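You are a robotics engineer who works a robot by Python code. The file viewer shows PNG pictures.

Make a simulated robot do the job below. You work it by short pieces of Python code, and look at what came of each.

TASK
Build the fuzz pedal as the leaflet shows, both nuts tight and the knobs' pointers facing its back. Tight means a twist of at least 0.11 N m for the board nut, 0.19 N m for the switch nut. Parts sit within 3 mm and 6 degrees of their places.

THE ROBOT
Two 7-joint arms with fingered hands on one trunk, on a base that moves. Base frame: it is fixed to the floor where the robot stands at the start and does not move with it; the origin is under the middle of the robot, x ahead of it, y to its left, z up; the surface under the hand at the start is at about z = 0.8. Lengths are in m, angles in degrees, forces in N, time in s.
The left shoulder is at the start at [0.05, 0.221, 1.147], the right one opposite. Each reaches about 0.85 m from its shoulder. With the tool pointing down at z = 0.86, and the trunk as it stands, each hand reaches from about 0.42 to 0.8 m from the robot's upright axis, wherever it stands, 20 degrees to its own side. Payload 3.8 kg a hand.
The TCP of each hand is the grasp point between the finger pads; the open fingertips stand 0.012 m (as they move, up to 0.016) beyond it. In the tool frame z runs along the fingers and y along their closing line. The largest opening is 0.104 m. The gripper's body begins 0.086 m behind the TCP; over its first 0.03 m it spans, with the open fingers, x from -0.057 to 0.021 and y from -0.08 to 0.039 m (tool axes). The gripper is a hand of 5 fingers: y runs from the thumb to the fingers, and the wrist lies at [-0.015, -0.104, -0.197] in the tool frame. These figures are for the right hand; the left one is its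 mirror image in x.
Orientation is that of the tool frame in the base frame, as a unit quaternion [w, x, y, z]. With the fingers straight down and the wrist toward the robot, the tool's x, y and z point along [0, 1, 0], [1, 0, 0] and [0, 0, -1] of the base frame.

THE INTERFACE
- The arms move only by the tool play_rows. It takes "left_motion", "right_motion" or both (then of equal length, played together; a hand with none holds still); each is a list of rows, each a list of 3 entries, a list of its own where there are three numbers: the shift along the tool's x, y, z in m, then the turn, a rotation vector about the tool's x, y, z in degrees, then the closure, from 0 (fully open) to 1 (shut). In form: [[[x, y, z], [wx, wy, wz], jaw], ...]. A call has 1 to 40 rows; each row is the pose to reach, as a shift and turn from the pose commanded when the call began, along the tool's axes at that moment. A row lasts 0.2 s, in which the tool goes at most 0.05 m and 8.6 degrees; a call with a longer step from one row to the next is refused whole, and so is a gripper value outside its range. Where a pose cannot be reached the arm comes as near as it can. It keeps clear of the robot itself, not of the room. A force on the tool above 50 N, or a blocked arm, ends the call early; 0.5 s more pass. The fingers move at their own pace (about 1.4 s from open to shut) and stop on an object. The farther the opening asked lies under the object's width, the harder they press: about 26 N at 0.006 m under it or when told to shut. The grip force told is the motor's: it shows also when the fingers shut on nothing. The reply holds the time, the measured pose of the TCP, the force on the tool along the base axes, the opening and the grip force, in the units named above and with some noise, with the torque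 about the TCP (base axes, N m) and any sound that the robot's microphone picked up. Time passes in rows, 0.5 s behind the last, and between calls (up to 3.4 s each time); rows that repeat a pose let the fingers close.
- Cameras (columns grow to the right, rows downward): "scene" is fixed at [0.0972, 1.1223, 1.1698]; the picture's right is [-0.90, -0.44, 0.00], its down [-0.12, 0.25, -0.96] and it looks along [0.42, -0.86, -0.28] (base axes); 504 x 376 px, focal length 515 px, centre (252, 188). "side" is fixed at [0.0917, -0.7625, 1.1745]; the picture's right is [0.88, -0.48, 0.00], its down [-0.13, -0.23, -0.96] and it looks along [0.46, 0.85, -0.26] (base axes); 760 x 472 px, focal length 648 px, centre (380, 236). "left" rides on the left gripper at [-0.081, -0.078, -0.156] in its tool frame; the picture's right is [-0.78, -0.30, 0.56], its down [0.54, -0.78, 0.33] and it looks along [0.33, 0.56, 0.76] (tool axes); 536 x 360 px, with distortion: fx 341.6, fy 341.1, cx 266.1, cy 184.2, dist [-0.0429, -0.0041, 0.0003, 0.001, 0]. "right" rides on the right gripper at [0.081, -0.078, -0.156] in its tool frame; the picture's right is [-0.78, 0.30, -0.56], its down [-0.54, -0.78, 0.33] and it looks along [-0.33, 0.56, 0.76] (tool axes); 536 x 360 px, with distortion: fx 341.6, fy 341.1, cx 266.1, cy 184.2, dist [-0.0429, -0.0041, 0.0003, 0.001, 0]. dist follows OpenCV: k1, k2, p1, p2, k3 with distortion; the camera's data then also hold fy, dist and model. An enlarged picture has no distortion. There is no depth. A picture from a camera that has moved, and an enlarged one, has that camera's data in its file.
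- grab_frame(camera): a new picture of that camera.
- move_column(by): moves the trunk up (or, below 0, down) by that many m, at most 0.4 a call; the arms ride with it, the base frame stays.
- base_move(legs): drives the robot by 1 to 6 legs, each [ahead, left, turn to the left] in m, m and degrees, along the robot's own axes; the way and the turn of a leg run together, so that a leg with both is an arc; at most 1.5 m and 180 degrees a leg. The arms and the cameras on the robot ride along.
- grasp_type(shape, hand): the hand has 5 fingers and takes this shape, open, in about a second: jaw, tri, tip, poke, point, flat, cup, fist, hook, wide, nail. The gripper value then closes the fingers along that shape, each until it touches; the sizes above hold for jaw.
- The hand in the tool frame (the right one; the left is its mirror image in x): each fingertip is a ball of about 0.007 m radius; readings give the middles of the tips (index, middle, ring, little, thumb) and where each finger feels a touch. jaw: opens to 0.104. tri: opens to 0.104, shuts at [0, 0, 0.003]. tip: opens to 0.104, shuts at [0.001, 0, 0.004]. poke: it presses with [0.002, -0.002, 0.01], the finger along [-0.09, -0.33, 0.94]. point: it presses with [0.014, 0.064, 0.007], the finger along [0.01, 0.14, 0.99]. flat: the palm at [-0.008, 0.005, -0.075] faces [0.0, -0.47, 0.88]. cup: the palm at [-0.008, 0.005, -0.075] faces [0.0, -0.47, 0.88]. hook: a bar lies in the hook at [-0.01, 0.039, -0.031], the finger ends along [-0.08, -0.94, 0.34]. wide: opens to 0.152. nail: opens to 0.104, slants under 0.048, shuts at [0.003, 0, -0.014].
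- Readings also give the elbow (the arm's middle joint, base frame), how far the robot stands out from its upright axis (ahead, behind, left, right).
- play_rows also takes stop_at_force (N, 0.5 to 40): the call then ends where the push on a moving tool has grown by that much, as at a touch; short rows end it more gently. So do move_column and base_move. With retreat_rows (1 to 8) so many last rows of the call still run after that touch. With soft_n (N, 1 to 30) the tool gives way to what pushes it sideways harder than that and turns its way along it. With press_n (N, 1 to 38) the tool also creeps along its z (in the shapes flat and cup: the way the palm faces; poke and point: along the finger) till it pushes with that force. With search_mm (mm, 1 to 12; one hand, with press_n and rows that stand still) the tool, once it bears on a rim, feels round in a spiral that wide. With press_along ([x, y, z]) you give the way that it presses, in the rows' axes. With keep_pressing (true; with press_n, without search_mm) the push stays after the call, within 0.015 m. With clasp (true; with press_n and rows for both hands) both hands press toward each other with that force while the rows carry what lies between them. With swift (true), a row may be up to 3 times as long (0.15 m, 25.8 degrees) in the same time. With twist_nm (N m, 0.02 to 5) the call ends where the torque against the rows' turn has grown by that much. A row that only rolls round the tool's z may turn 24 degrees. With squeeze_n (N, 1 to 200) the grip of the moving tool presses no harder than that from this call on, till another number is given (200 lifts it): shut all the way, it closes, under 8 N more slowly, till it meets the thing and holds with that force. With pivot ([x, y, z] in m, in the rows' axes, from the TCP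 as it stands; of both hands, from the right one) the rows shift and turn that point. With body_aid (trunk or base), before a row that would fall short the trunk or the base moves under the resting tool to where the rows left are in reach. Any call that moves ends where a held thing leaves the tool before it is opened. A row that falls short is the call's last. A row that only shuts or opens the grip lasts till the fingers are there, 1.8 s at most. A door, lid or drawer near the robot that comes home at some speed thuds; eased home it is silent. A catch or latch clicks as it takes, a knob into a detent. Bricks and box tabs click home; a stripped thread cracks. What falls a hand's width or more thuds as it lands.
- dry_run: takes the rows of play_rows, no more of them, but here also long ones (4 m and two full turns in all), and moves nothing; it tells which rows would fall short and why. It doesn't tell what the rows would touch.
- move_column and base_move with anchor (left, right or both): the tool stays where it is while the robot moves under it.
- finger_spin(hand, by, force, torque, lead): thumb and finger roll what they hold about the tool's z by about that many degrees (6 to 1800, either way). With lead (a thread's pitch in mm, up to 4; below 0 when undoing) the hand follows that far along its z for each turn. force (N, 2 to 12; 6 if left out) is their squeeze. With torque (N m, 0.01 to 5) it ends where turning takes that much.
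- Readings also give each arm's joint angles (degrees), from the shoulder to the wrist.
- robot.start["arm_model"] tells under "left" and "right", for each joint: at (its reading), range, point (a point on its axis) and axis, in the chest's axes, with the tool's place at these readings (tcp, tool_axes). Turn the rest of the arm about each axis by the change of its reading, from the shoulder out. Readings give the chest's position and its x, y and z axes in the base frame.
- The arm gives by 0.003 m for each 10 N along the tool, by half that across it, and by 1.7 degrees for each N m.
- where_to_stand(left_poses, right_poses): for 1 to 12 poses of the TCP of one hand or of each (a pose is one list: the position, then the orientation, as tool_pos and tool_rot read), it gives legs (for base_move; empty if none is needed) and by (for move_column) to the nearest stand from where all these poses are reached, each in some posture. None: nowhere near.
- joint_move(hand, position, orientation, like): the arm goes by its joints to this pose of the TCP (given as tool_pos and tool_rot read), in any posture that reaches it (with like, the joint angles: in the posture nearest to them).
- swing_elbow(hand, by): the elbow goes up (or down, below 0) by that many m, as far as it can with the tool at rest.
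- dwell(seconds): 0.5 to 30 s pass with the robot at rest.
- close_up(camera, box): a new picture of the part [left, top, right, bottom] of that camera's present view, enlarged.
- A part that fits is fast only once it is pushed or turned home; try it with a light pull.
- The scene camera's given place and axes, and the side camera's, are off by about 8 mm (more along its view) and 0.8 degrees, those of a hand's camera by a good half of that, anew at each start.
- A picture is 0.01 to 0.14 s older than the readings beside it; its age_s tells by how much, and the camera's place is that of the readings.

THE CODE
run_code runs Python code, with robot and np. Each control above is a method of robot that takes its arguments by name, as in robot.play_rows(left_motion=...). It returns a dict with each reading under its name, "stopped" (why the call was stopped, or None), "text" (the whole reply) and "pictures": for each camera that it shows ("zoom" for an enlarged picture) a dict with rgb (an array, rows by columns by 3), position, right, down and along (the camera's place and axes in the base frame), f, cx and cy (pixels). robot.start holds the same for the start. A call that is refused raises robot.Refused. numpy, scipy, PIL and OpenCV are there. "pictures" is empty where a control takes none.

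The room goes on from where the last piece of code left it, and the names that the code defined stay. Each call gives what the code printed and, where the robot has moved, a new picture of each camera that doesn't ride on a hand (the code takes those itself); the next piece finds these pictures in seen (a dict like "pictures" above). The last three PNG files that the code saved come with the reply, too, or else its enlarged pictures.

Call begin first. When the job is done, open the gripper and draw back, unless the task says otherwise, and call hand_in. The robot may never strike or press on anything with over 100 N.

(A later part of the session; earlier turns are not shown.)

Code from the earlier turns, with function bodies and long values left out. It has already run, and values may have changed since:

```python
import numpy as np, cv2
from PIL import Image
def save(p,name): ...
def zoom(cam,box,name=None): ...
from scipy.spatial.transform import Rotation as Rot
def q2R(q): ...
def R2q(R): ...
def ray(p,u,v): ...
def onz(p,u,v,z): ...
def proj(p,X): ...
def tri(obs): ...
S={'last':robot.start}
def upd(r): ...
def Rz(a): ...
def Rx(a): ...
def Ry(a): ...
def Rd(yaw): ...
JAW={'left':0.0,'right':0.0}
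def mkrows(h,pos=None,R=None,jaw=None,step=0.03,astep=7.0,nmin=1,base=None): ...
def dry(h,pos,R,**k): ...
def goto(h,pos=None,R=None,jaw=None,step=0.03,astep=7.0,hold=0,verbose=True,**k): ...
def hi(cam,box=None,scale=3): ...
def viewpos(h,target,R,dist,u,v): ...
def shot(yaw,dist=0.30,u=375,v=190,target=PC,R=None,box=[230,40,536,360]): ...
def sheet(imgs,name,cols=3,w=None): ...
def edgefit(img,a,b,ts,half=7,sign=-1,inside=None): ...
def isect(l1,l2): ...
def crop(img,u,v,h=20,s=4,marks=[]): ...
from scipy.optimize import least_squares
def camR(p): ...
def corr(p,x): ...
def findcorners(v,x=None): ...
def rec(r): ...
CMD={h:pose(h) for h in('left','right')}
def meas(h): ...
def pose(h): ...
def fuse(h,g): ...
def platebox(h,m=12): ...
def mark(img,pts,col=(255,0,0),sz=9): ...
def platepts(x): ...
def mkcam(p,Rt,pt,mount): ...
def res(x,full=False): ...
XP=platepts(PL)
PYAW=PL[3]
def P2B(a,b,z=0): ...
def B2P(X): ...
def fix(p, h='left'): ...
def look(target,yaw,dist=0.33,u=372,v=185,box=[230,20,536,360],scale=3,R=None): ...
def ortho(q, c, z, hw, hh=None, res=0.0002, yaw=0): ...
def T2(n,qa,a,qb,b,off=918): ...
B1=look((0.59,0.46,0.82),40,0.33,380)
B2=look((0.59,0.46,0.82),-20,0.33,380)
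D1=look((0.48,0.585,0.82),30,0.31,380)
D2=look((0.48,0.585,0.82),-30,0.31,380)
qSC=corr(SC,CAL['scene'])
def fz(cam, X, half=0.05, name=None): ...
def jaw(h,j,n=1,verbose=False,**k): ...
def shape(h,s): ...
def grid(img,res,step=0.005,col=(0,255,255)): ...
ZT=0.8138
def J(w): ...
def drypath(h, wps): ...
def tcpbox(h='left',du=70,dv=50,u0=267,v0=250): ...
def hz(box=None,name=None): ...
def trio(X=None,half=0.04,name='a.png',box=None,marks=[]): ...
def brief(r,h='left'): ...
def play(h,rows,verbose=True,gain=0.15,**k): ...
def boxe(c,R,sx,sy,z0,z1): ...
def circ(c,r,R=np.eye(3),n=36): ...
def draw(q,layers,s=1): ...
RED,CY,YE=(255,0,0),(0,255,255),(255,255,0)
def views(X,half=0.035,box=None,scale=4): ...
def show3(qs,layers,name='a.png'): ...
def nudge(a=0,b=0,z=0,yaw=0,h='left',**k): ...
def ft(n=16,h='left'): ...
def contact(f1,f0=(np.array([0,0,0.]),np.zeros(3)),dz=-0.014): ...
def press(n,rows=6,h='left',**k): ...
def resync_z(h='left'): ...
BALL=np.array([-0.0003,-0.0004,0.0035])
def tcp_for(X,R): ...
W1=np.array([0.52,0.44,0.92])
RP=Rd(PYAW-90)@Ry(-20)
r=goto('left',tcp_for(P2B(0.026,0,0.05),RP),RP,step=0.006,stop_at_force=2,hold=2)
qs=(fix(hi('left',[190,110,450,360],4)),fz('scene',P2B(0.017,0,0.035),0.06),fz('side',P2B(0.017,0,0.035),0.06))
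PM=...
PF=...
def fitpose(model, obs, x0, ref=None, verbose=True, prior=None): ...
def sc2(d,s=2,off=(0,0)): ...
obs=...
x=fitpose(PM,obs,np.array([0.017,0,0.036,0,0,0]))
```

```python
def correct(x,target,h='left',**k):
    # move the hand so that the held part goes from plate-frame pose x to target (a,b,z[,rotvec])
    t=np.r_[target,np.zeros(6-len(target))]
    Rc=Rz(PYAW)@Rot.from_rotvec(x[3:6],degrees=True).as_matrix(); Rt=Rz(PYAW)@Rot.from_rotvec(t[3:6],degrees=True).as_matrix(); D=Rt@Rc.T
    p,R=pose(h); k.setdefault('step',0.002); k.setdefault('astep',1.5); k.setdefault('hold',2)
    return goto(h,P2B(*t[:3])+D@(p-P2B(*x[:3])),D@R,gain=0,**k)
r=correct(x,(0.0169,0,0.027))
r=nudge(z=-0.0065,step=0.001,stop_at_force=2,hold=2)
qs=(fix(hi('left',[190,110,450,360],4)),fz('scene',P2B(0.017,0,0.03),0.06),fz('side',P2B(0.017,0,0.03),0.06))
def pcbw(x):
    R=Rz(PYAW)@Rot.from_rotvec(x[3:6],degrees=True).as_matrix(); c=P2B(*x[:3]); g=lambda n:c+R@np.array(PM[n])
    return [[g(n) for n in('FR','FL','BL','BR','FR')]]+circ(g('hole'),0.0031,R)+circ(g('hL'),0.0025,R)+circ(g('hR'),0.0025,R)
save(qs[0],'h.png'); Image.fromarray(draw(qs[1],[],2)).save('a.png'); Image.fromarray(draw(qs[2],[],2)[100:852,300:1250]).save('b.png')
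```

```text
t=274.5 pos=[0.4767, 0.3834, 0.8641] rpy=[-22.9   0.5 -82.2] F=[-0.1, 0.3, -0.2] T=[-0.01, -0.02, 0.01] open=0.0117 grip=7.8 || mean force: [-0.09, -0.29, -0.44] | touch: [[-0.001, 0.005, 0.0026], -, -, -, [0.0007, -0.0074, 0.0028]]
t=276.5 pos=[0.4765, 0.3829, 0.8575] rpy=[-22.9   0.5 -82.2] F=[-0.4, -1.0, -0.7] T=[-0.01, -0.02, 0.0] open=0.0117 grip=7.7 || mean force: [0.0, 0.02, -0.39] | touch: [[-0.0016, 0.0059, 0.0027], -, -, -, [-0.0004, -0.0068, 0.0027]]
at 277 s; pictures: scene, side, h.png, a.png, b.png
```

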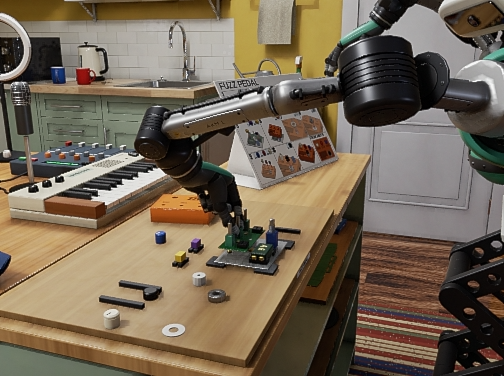

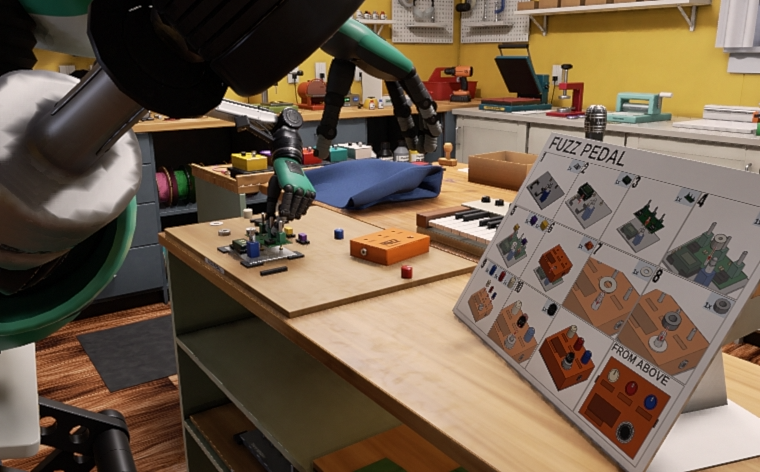

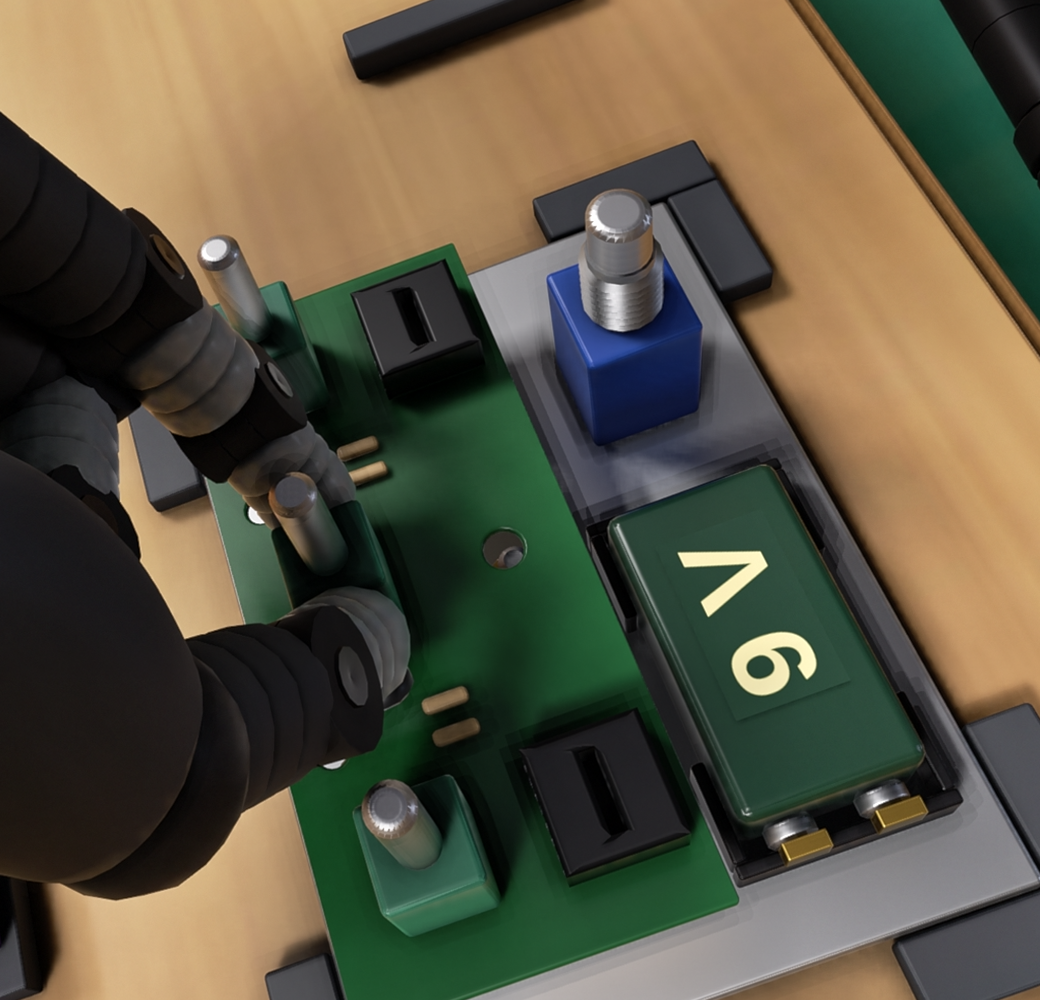

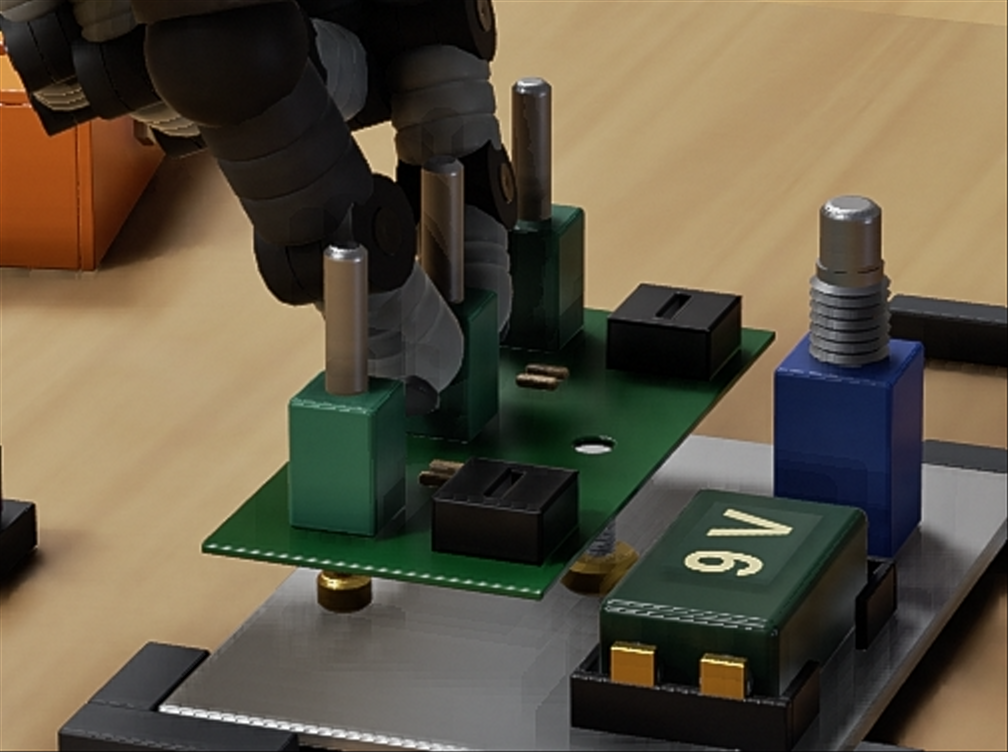

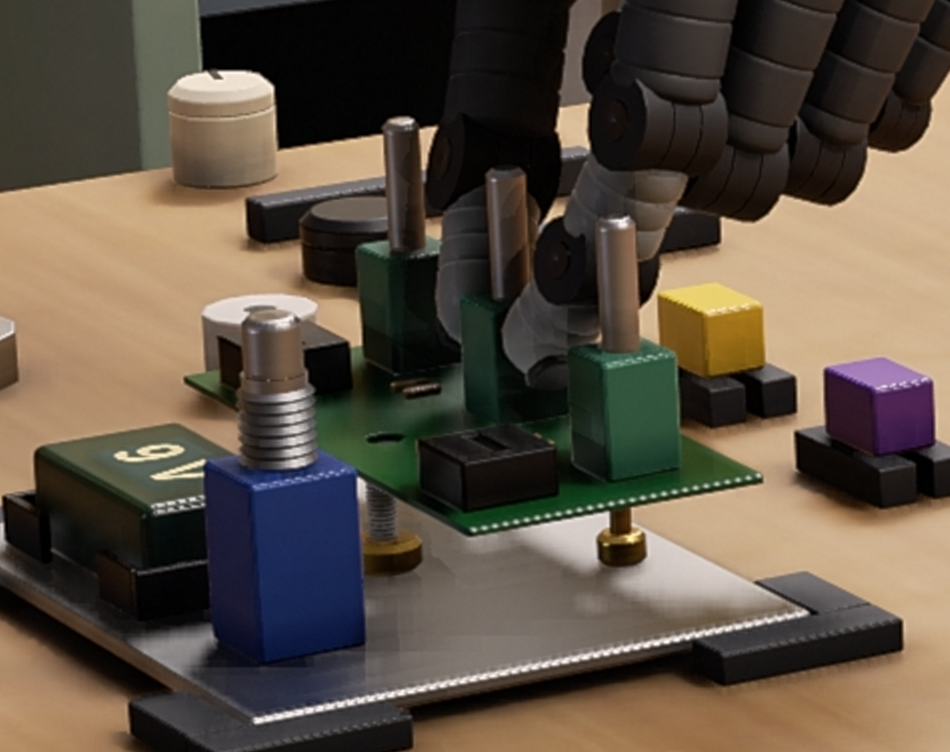

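```python
r=nudge(-0.0005,0,0,hold=1,verbose=False)
z0=pose('left')[0][2]
r=nudge(z=-0.017,step=0.0007,stop_at_force=2.5); print('down',pose('left')[0][2]-z0)
a,b,c=trio(P2B(0.017,0,0.02),half=0.06,box=[190,130,430,350])
```

```text
t=283.1 pos=[0.4756, 0.3851, 0.8436] rpy=[-22.9   0.5 -82.2] F=[0.5, 1.0, 1.7] T=[0.01, -0.03, 0.01] open=0.011 grip=7.9 || touch: [[-0.0008, 0.0058, 0.0041], -, -, -, [-0.0008, -0.0075, 0.0019]] | stopped in row 25 (left hand): FORCE
down -0.01467802360253756
at 283 s; pictures: scene, side, a.png
```

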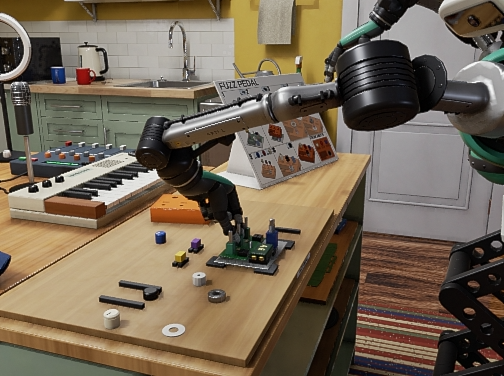

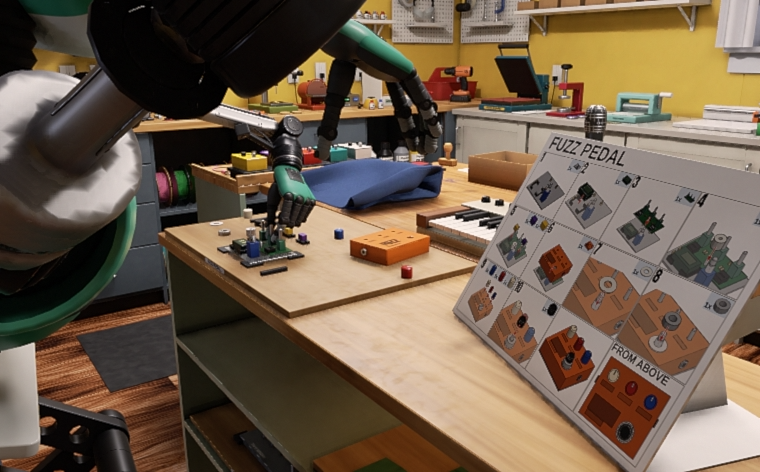

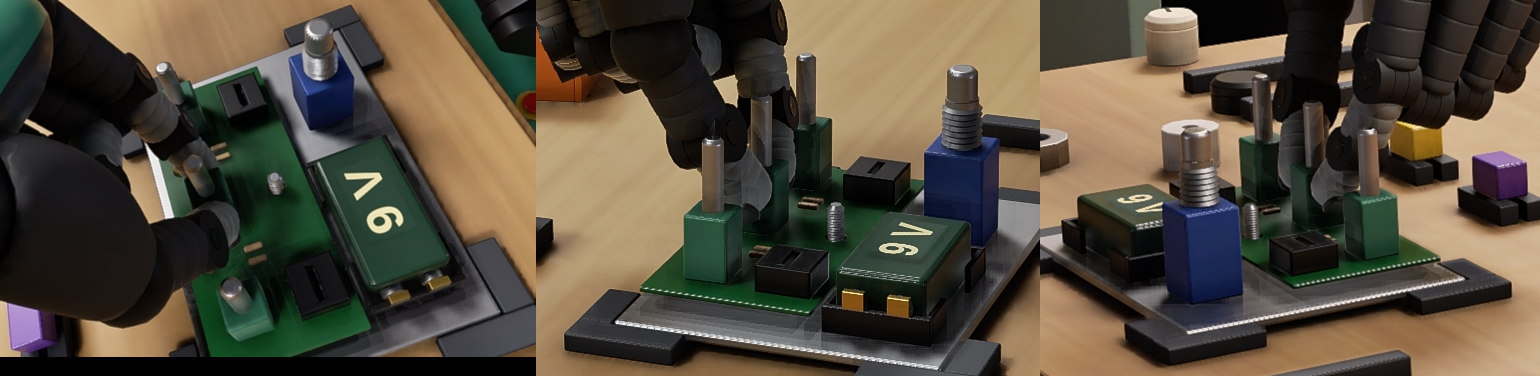

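```python
r=nudge(z=-0.002,step=0.0005,hold=3)
r=nudge(z=0.002,step=0.001,hold=1)
r=jaw('left',J(0.019),3,verbose=True)
r=nudge(z=0.05,step=0.004,stop_at_force=2.5)
r=nudge(z=0.035,step=0.012,verbose=False); r=jaw('left',J(0.04),1)
E2=look(P2B(0,0,0),-30,0.31,372,185,box=[250,70,520,320])
qs=(E2,fz('scene',P2B(0.01,0,0.015),0.06),fz('side',P2B(0.01,0,0.015),0.06))
L=[(pcbw(np.array([0.017,0,0.0058,0,0,0])),RED)]
Image.fromarray(draw(qs[0],L)).save('h.png'); sheet([draw(qs[1],L,1.5),draw(qs[2],L,1.5)[70:634,200:956]],'a.png',2)
```

```text
t=284.6 pos=[0.4755, 0.3848, 0.8431] rpy=[-22.9   0.5 -82.2] F=[0.0, 1.7, 3.3] T=[0.0, 0.02, -0.01] open=0.0108 grip=8.1 || mean force: [0.05, 1.67, 3.3] | touch: [[-0.0012, 0.0068, 0.0046], -, -, -, [-0.001, -0.0064, 0.002]]
t=285.4 pos=[0.4756, 0.3847, 0.8439] rpy=[-22.9   0.5 -82.2] F=[-0.2, 1.5, 0.8] T=[-0.02, 0.02, -0.02] open=0.0108 grip=7.0 || touch: [[-0.0016, 0.0062, 0.0044], -, -, -, [-0.0016, -0.0068, 0.0026]]
t=287.3 pos=[0.4761, 0.3834, 0.8423] rpy=[-22.9   0.5 -82.2] F=[-0.5, -0.2, -0.1] T=[0.04, 0.0, 0.0] open=0.0185 grip=0.0 || mean force: [-0.07, 0.01, 0.02]
t=290.4 pos=[0.4748, 0.3842, 0.8926] rpy=[-22.8   0.6 -82.2] F=[0.1, 0.0, -0.2] T=[0.04, -0.06, 0.03] open=0.0185 grip=0.1
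t=295.5 pos=[0.4227, 0.458, 0.9387] rpy=[  0.1   0.1 -29.8] F=[0.2, -0 [0.0566, 0.5056, 0.9924] None
at 296 s; pictures: scene, side, h.png, a.png
```

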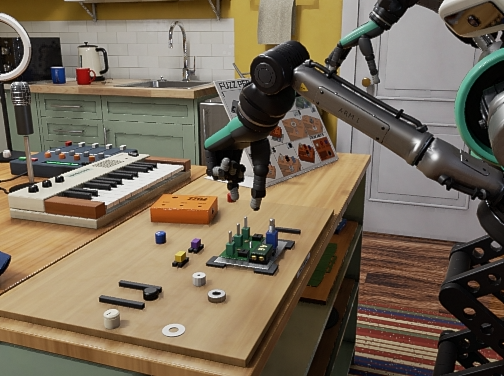

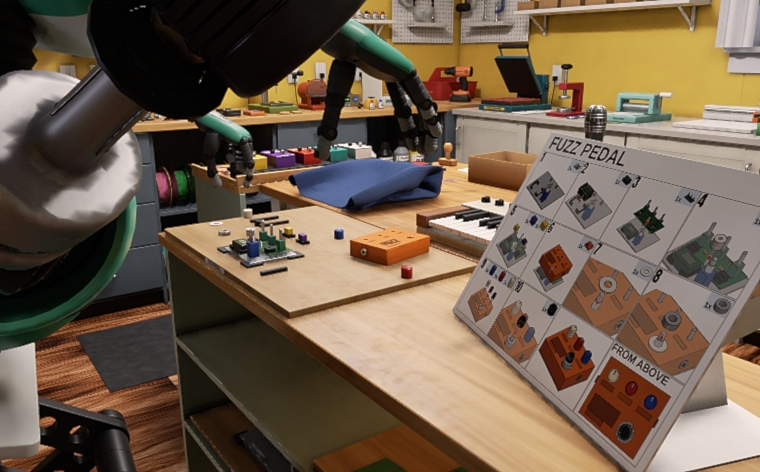

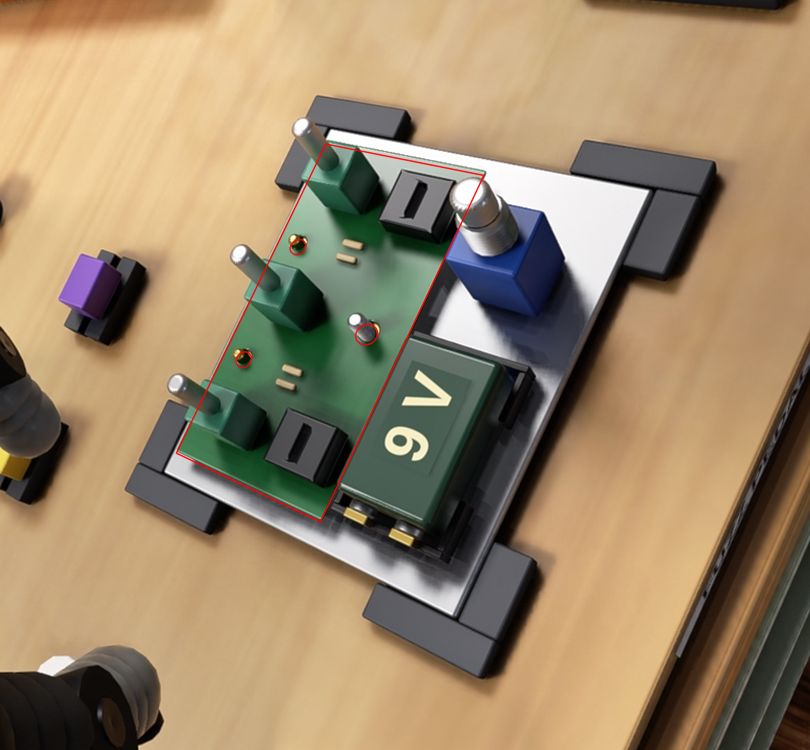

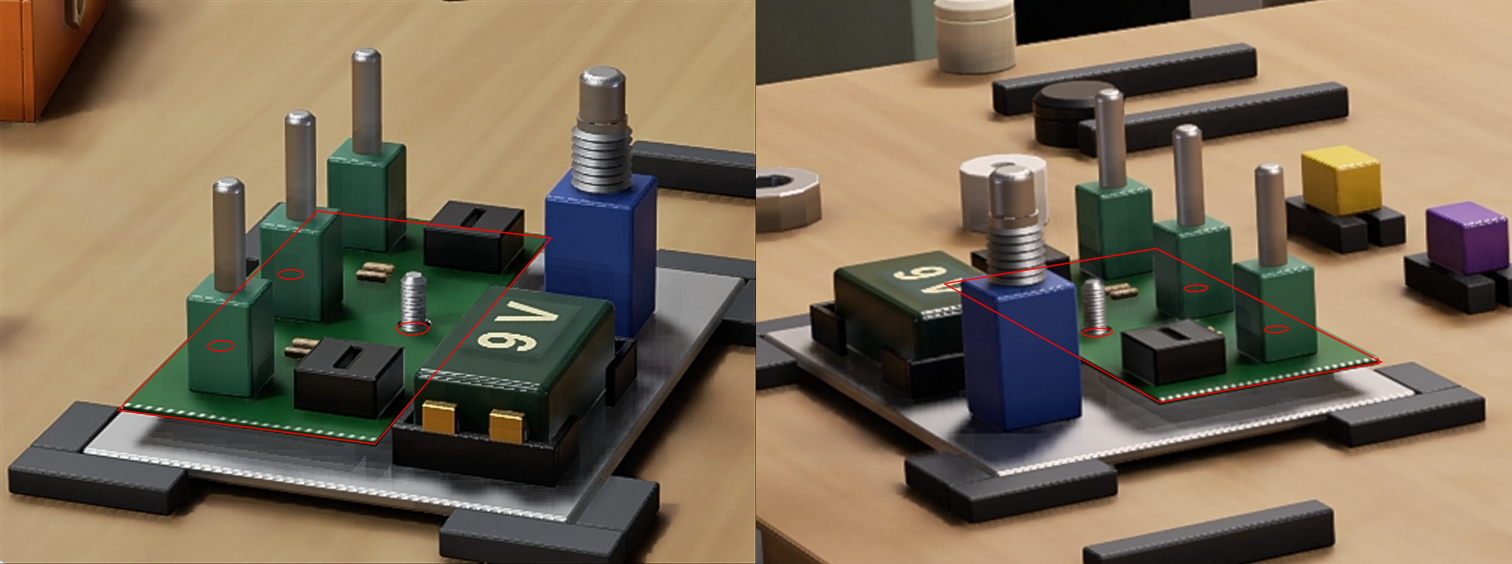

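```python
NB=np.array([0.4722,0.516,0.828])
r=goto('left',(0.43,0.47,0.94),Rd(40),verbose=False)
G1=look(NB,92,0.275,345,200,box=[270,140,420,260],scale=5)
ims=[grid(ortho(q,NB,0.828,0.02,0.02,0.0001,0),0.0001) for q in(G1,D1,D2)]
sheet(ims,'a.png',3)
X,e=tri([(qSC,685,541.5),(D1,760.5,486),(D2,1538-918,278),(B1,191,830),(B2,1607-918,958)]); print(X,e)
```

```text
t=300.1 pos=[0.4382, 0.4718, 0.913] rpy=[-0.1 -0.1 91.8] F=[-0.2, 0.1, [0.142, 0.5055, 1.1043] None
[0.4721 0.5163 0.828 ] [0.0008, 0.0011, 0.0007, 0.001, 0.0005]
at 300 s; pictures: scene, side, a.png
```

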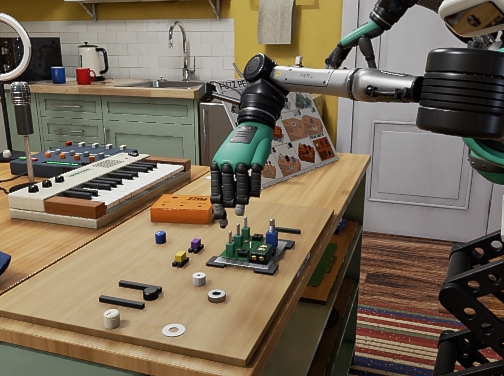

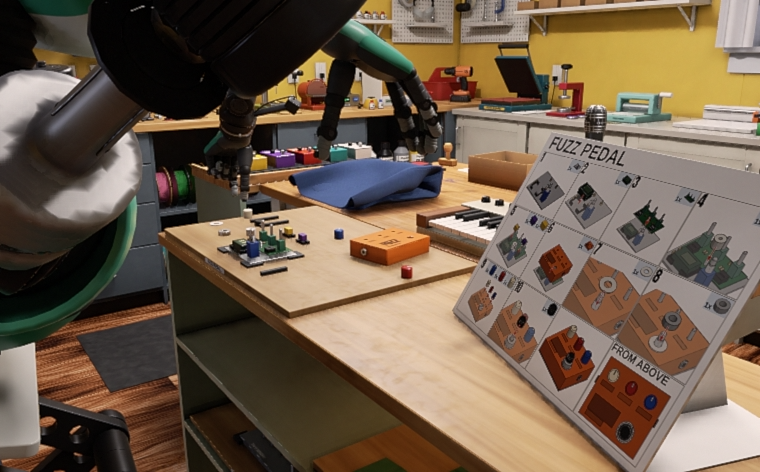

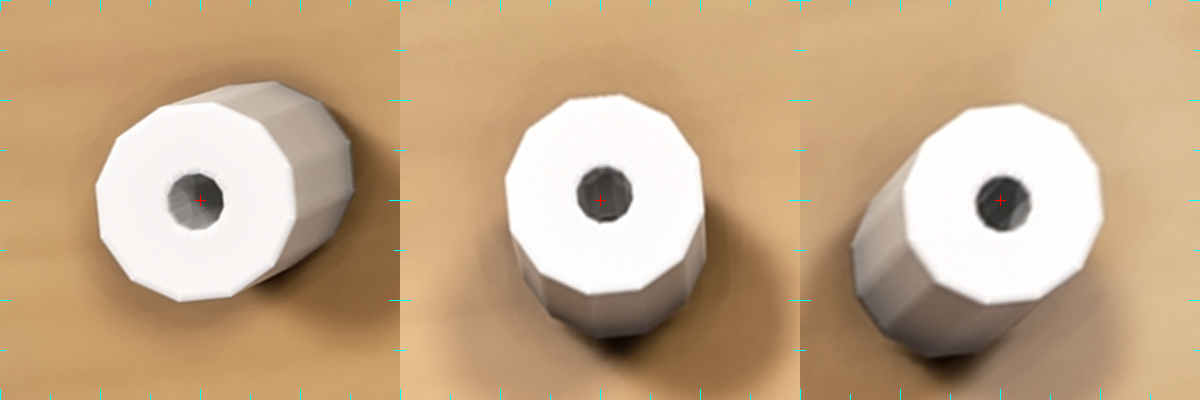

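```python
NB=np.array([0.4723,0.5159,ZT+0.0103]); RG=Rd(96.3)
r=goto('left',tcp_for(NB+[0,0,0.035],RG),RG,jaw=J(0.031),step=0.015,hold=2,verbose=False)
r=goto('left',tcp_for(NB,RG),step=0.004,stop_at_force=2.5,hold=1)
def tipmarks():
    p,R=pose('left'); f=np.array(S['last']['left_fingertips']); return [p+R@f[0],p+R@f[4]]
a,b,c=trio(marks=[NB+[0,0,0.0039]]+tipmarks(),half=0.03)
```

```text
t=304.6 pos=[0.4712, 0.5168, 0.8277] rpy=[ 0.1 -0.  96.3] F=[-0.1, 0.3, -0.4] T=[0.0, 0.0, 0.03] open=0.0319 grip=0.0
at 305 s; pictures: scene, side, a.png
```

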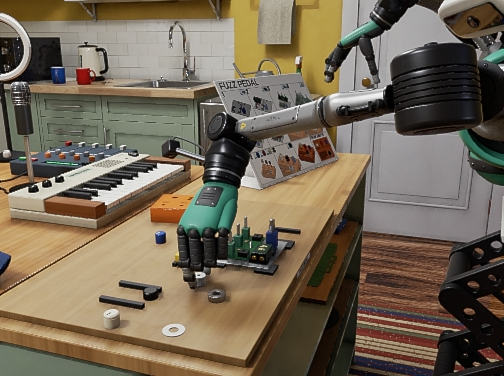

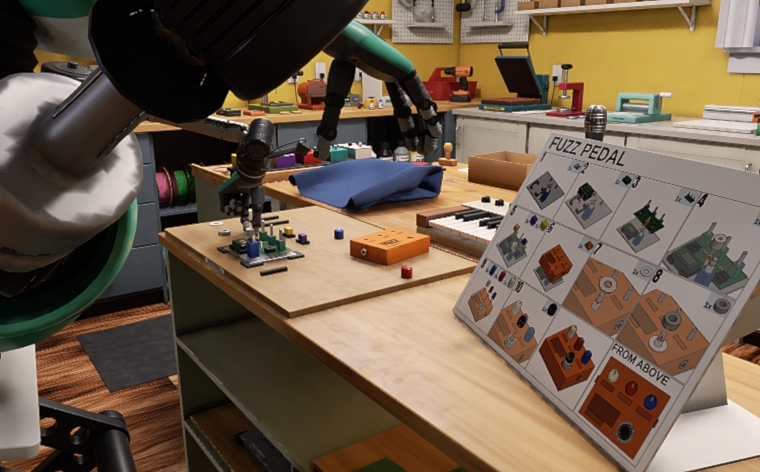

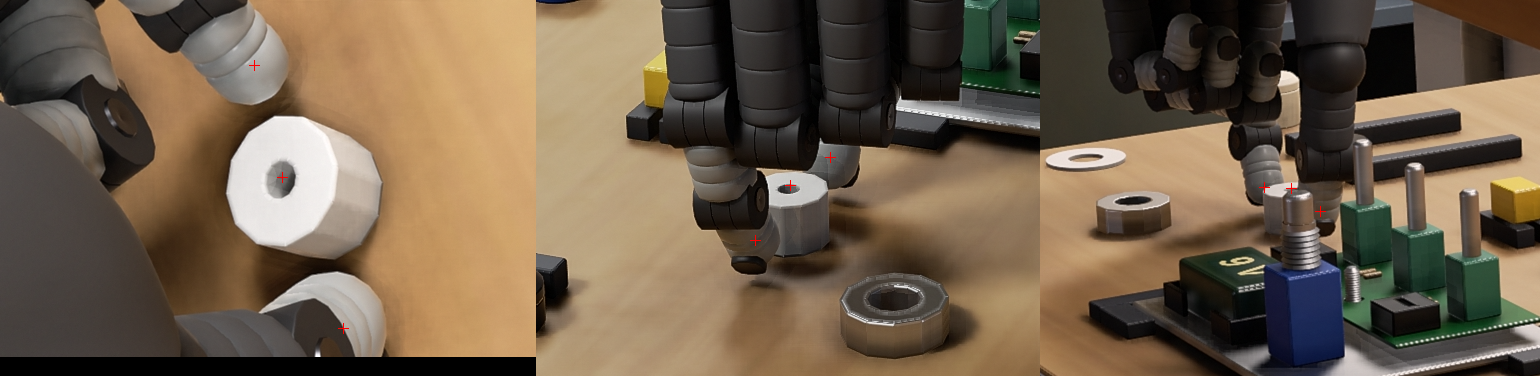

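```python
def grab(sq,h='left',wmin=0.004):
    r=jaw(h,1.0,3,verbose=True,squeeze_n=sq); print(r[h+'_fingertips'][0],r[h+'_fingertips'][4])
    assert not r['stopped'] and r[h+'_opening']>wmin; return r
grab(6)
r=nudge(z=0.02,step=0.005,verbose=False); r=nudge(z=0.06,step=0.015,verbose=False)
RP=Rd(PYAW+90); ST=P2B(0.003,0,0)
r=goto('left',tcp_for(ST+[0,0,0.085],RP),RP,step=0.015,verbose=False)
r=goto('left',tcp_for(ST+[0,0,0.05],RP),step=0.008,stop_at_force=2,verbose=False)
r=goto('left',tcp_for(ST+[0,0,0.0163+0.0103+0.008],RP),step=0.003,stop_at_force=2,hold=2)
qs=(fix(hi('left',[215,190,375,310],5)),fz('scene',ST+[0,0,0.025],0.03),fz('side',ST+[0,0,0.025],0.03))
def cyl(c,r,h,R=np.eye(3)): return circ(c,r,R)+circ(np.array(c)+R@[0,0,h],r,R)
p,R=pose('left'); nb=p+R@BALL-[0,0,0.0103]
show3(qs,[(cyl(nb,0.01,0.0142)+circ(nb+[0,0,0.0142],0.00275),RED),(circ(PF['stud'],0.0015)+circ(PF['sw'],0.003),CY)])
```

```text
t=306.5 pos=[0.4713, 0.5168, 0.8278] rpy=[ 0.1 -0.  96.3] F=[0.1, -1.0, -1.1] T=[0.01, -0.03, 0.01] open=0.0165 grip=5.7 || mean force: [0.01, -0.12, -0.04] | touch: [[-0.0005, 0.0074, 0.004], -, -, -, [0.0, -0.0107, 0.0032]]
[-0.0011, 0.0129, 0.0041] [-0.0006, -0.0165, 0.0034]
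t=315.3 pos=[0.4493, 0.3827, 0.856] rpy=[ 0.2  0.1 96.8] F=[0.6, -0.4, -0.5] T=[0.0, -0.01, 0.01] open=0.0158 grip=5.9 || mean force: [-0.38, -0.21, -0.45] | touch: [[-0.0003, 0.0088, 0.0041], -, -, -, [-0.0017, -0.0109, 0.0027]]
at 315 s; pictures: scene, side, h.png, a.png
```

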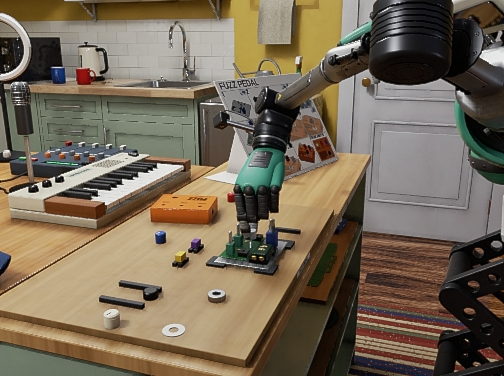

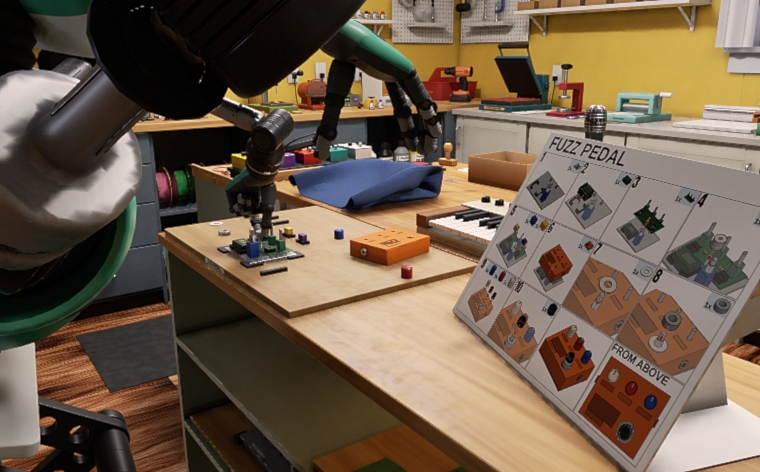

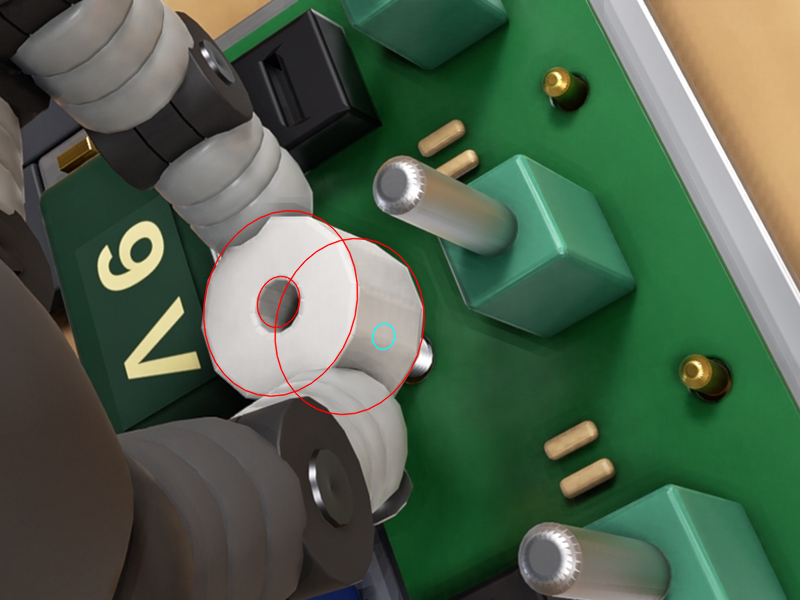

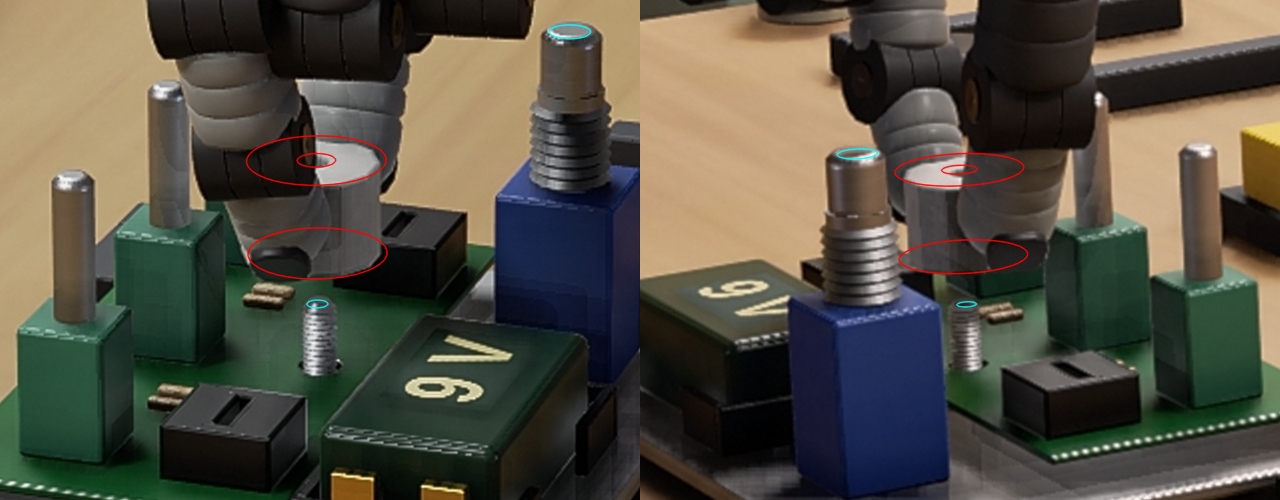

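```python
def s3(d,which): # sheet px -> picture px
    return {k:((np.array(v,float)+((184,126) if which==1 else (440-640,222)))/2) for k,v in d.items()}
obs=[(qs[0],dict(top=(278,304)),dict(pinL=(558,80),pinR=(697,371)),2.0),(qs[1],s3(dict(top=(310,163)),1),s3(dict(stud=(318.5,304),sw=(568,31)),1),1.0),(qs[2],s3(dict(top=(968,173)),2),s3(dict(stud=(965.5,304),sw=(853,154)),2),1.0)]
x=fitpose(dict(top=(0,0,0.0142)),obs,np.array([0.003,0,0.024,0,0,0]),prior=[.005,.005,.005,.01,.01,.01])
r=correct(x,(0.003,0,0.020))
z0=pose('left')[0][2]
r=nudge(z=-0.012,step=0.0005,stop_at_force=2); print('bottom at',0.020+pose('left')[0][2]-z0)
a,b,c=trio(ST+[0,0,0.02],half=0.03)
```

```text
pos mm [ 3.93 -0.22 23.6 ] rot [ 0.  0. -0.] sd [0.25 0.29 0.25] [0.01 0.01 0.01] cam [ 0.8  0.3 -0.8  0.   0.   0.1  0.1 -0.   0.1] rms 0.55 max 1.5
t=316.2 pos=[0.4504, 0.382, 0.8536] rpy=[ 0.2  0.1 96.8] F=[-0.3, -0.2, -0.4] T=[-0.02, -0.01, 0.01] open=0.0158 grip=6.2 || mean force: [0.01, 0.09, 0.34] | touch: [[-0.0009, 0.0091, 0.0039], -, -, -, [-0.001, -0.0108, 0.0037]]
t=321.3 pos=[0.4491, 0.3841, 0.8414] rpy=[ 0.2  0.1 96.8] F=[0.1, -0.2, 0.3] T=[0.01, 0.0, -0.03] open=0.0157 grip=6.0 || touch: [[-0.0004, 0.0082, 0.0047], -, -, -, [-0.0016, -0.0108, 0.0033]]
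bottom at 0.008000000000000007
at 321 s; pictures: scene, side, a.png
```

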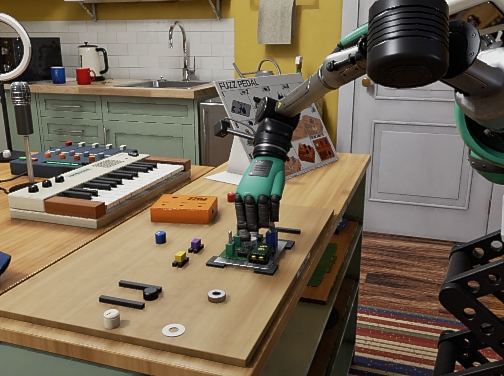

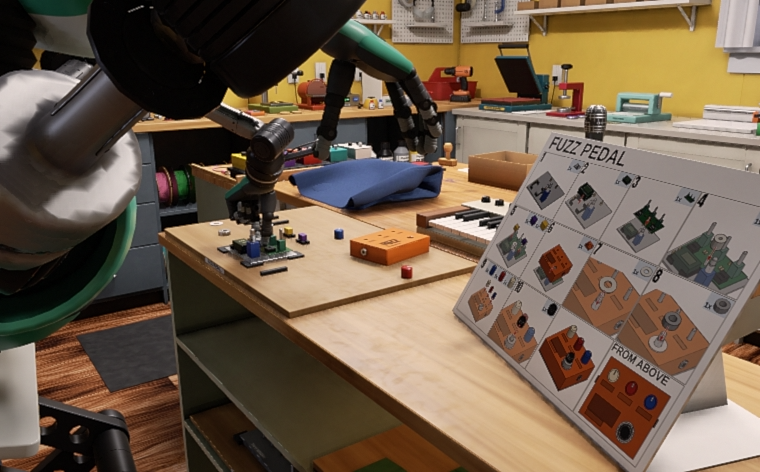

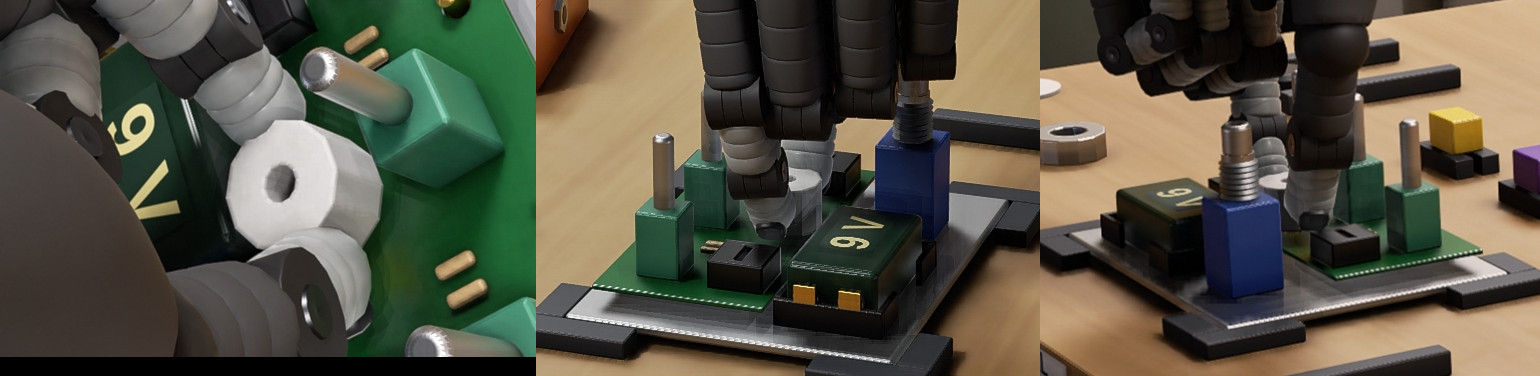

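```python
r=nudge(z=-0.004,step=0.0003,stop_at_force=2); print('bottom at',0.020+pose('left')[0][2]-z0)
f=ft(4)
qs=(fix(hi('left',[215,190,375,310],5)),fz('scene',ST+[0,0,0.015],0.03),fz('side',ST+[0,0,0.015],0.03))
show3(qs,[(cyl(ST+[0,0,0.0064],0.01,0.0142),RED)])
```

```text
t=322.7 pos=[0.4494, 0.3836, 0.8409] rpy=[ 0.2  0.1 96.8] F=[-0.7, -0.5, 1.2] T=[-0.02, 0.02, 0.01] open=0.0169 grip=6.0 || touch: [[-0.0003, 0.0092, 0.0043], -, -, -, [0.001, -0.0102, 0.0021]] | stopped in row 5 (left hand): FORCE
bottom at 0.0076523745616147165
F(a,b,z) [ 1.01 -0.43  1.11] T(a,b,z) [ 0.004  0.012 -0.005]
at 325 s; pictures: scene, side, h.png, a.png
```

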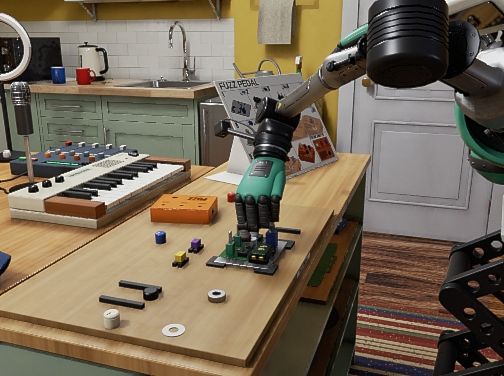

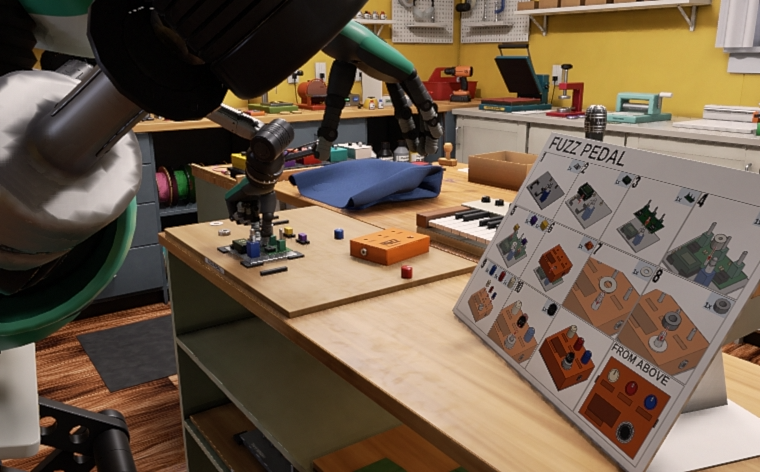

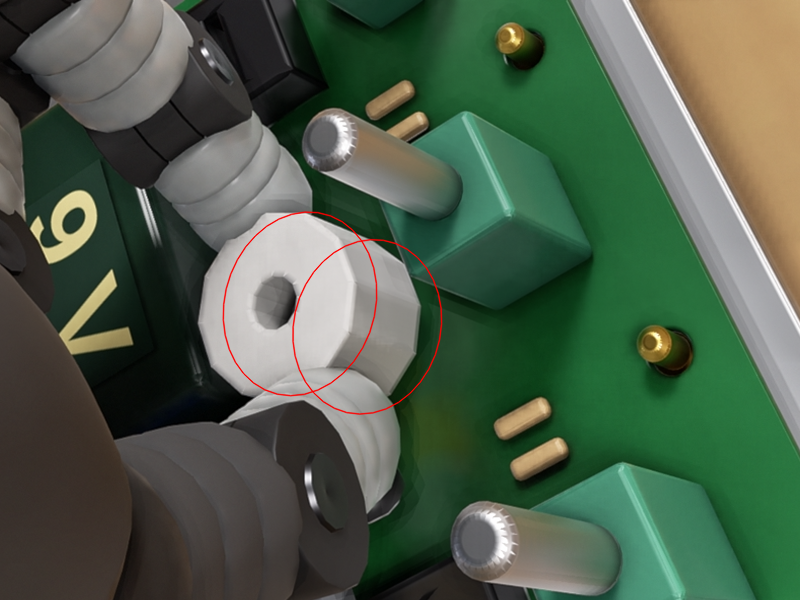

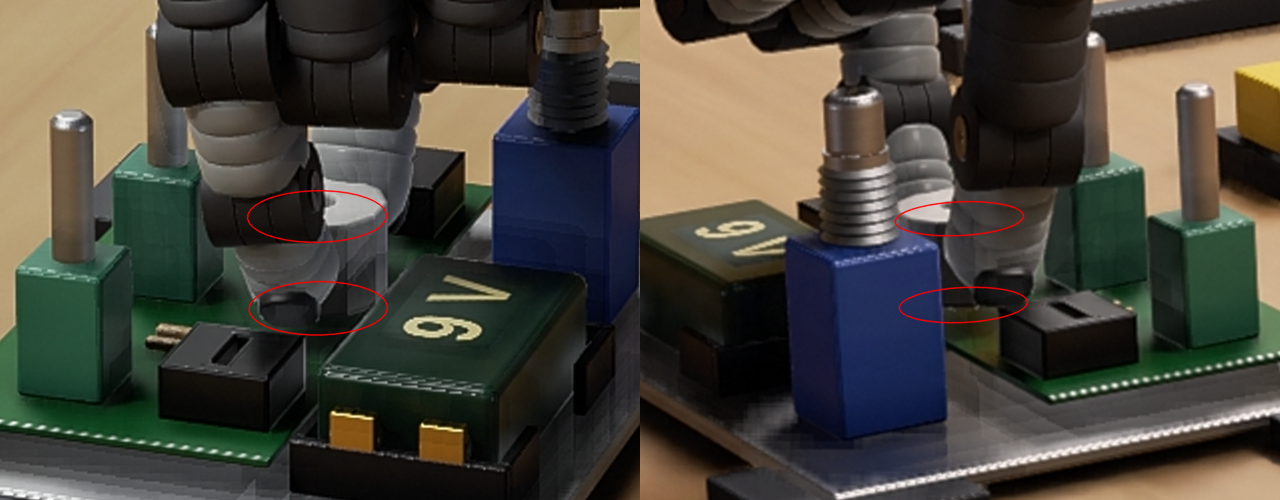

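```python
r=nudge(0.0004,-0.0002,0,hold=2)
def spin(by,h='left',**k):
    r=upd(robot.finger_spin(hand=h,by=by,**k)); JAW[h]=J(r[h+'_opening']); p,R=CMD[h]; CMD[h]=(np.r_[p[:2],meas(h)[0][2]],R); fuse(h,0.3); print(brief(r,h)); return r
r=spin(180,force=6,torque=0.13,lead=1.0)
qs=(fix(hi('left',[215,190,375,310],5)),fz('scene',ST+[0,0,0.015],0.03),fz('side',ST+[0,0,0.015],0.03))
show3(qs,[(cyl(ST+[0,0,0.0064],0.01,0.0142),RED)])
```

```text
t=325.4 pos=[0.4488, 0.3813, 0.8402] rpy=[ 0.3 -0.  96.8] F=[-0.2, -0.1, 1.3] T=[0.03, -0.01, 0.0] open=0.0169 grip=6.0 || mean force: [1.35, 0.51, 1.04] | touch: [[-0.0003, 0.0089, 0.0046], -, -, -, [-0.0006, -0.0101, 0.0024]]
t=340.1 pos=[0.4485, 0.3812, 0.84] rpy=[ 0.3 -0.  96.8] F=[0.2, -0.4, 0.5] T=[0.01, 0.01, 0.0] open=0.0249 grip=0.0 || fingers rolled: 179.0 | strokes: 7
at 340 s; pictures: scene, side, h.png, a.png
```

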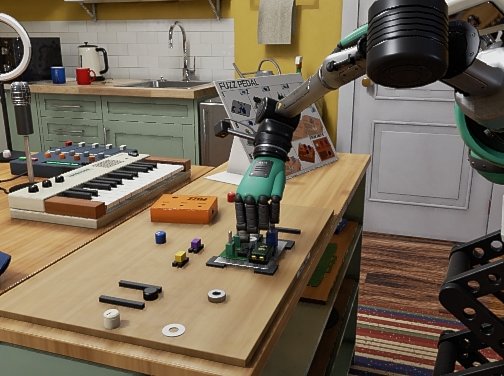

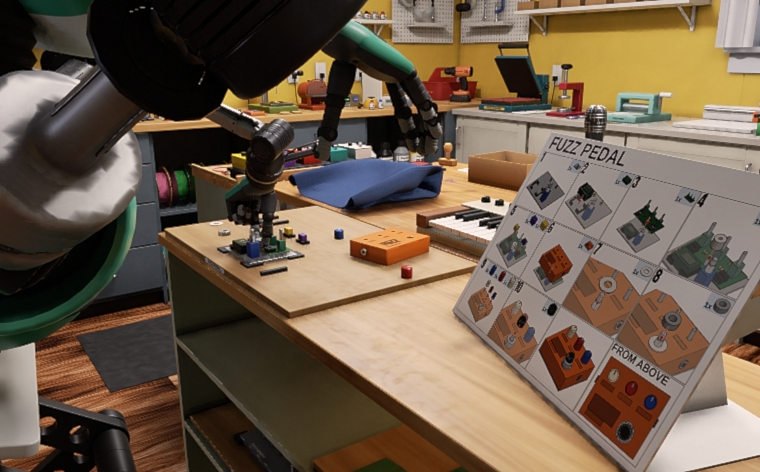

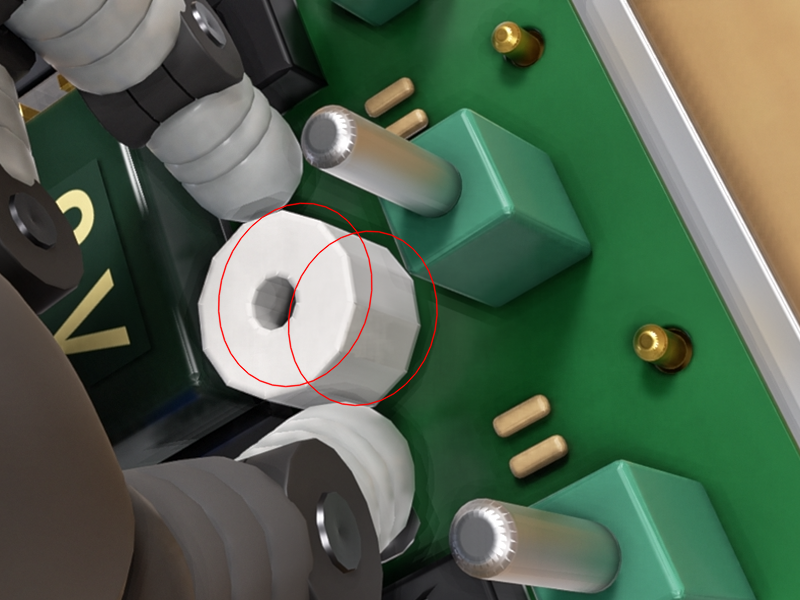

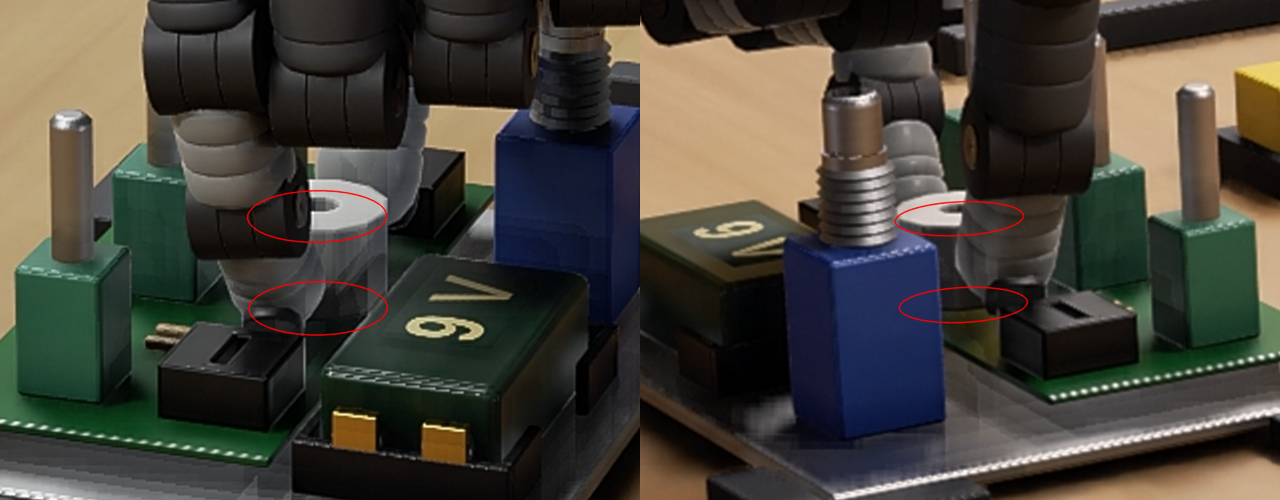

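```python
r=nudge(0.0005,0,0,hold=1,verbose=False)
r=spin(600,force=6,torque=0.13,lead=0.8)
qs=(fix(hi('left',[215,190,375,310],5)),fz('scene',ST+[0,0,0.015],0.03),fz('side',ST+[0,0,0.015],0.03))
show3(qs,[(cyl(ST+[0,0,0.0064],0.01,0.0142),RED)])
```

```text
t=381.1 pos=[0.4491, 0.3838, 0.8414] rpy=[ 0.3 -0.  96.8] F=[0.5, -0.8, -0.5] T=[0.02, 0.02, 0.03] open=0.0232 grip=0.1 || mean force: [0.27, -0.46, -0.01] | fingers rolled: 599.0 | strokes: 19
at 381 s; pictures: scene, side, h.png, a.png
```

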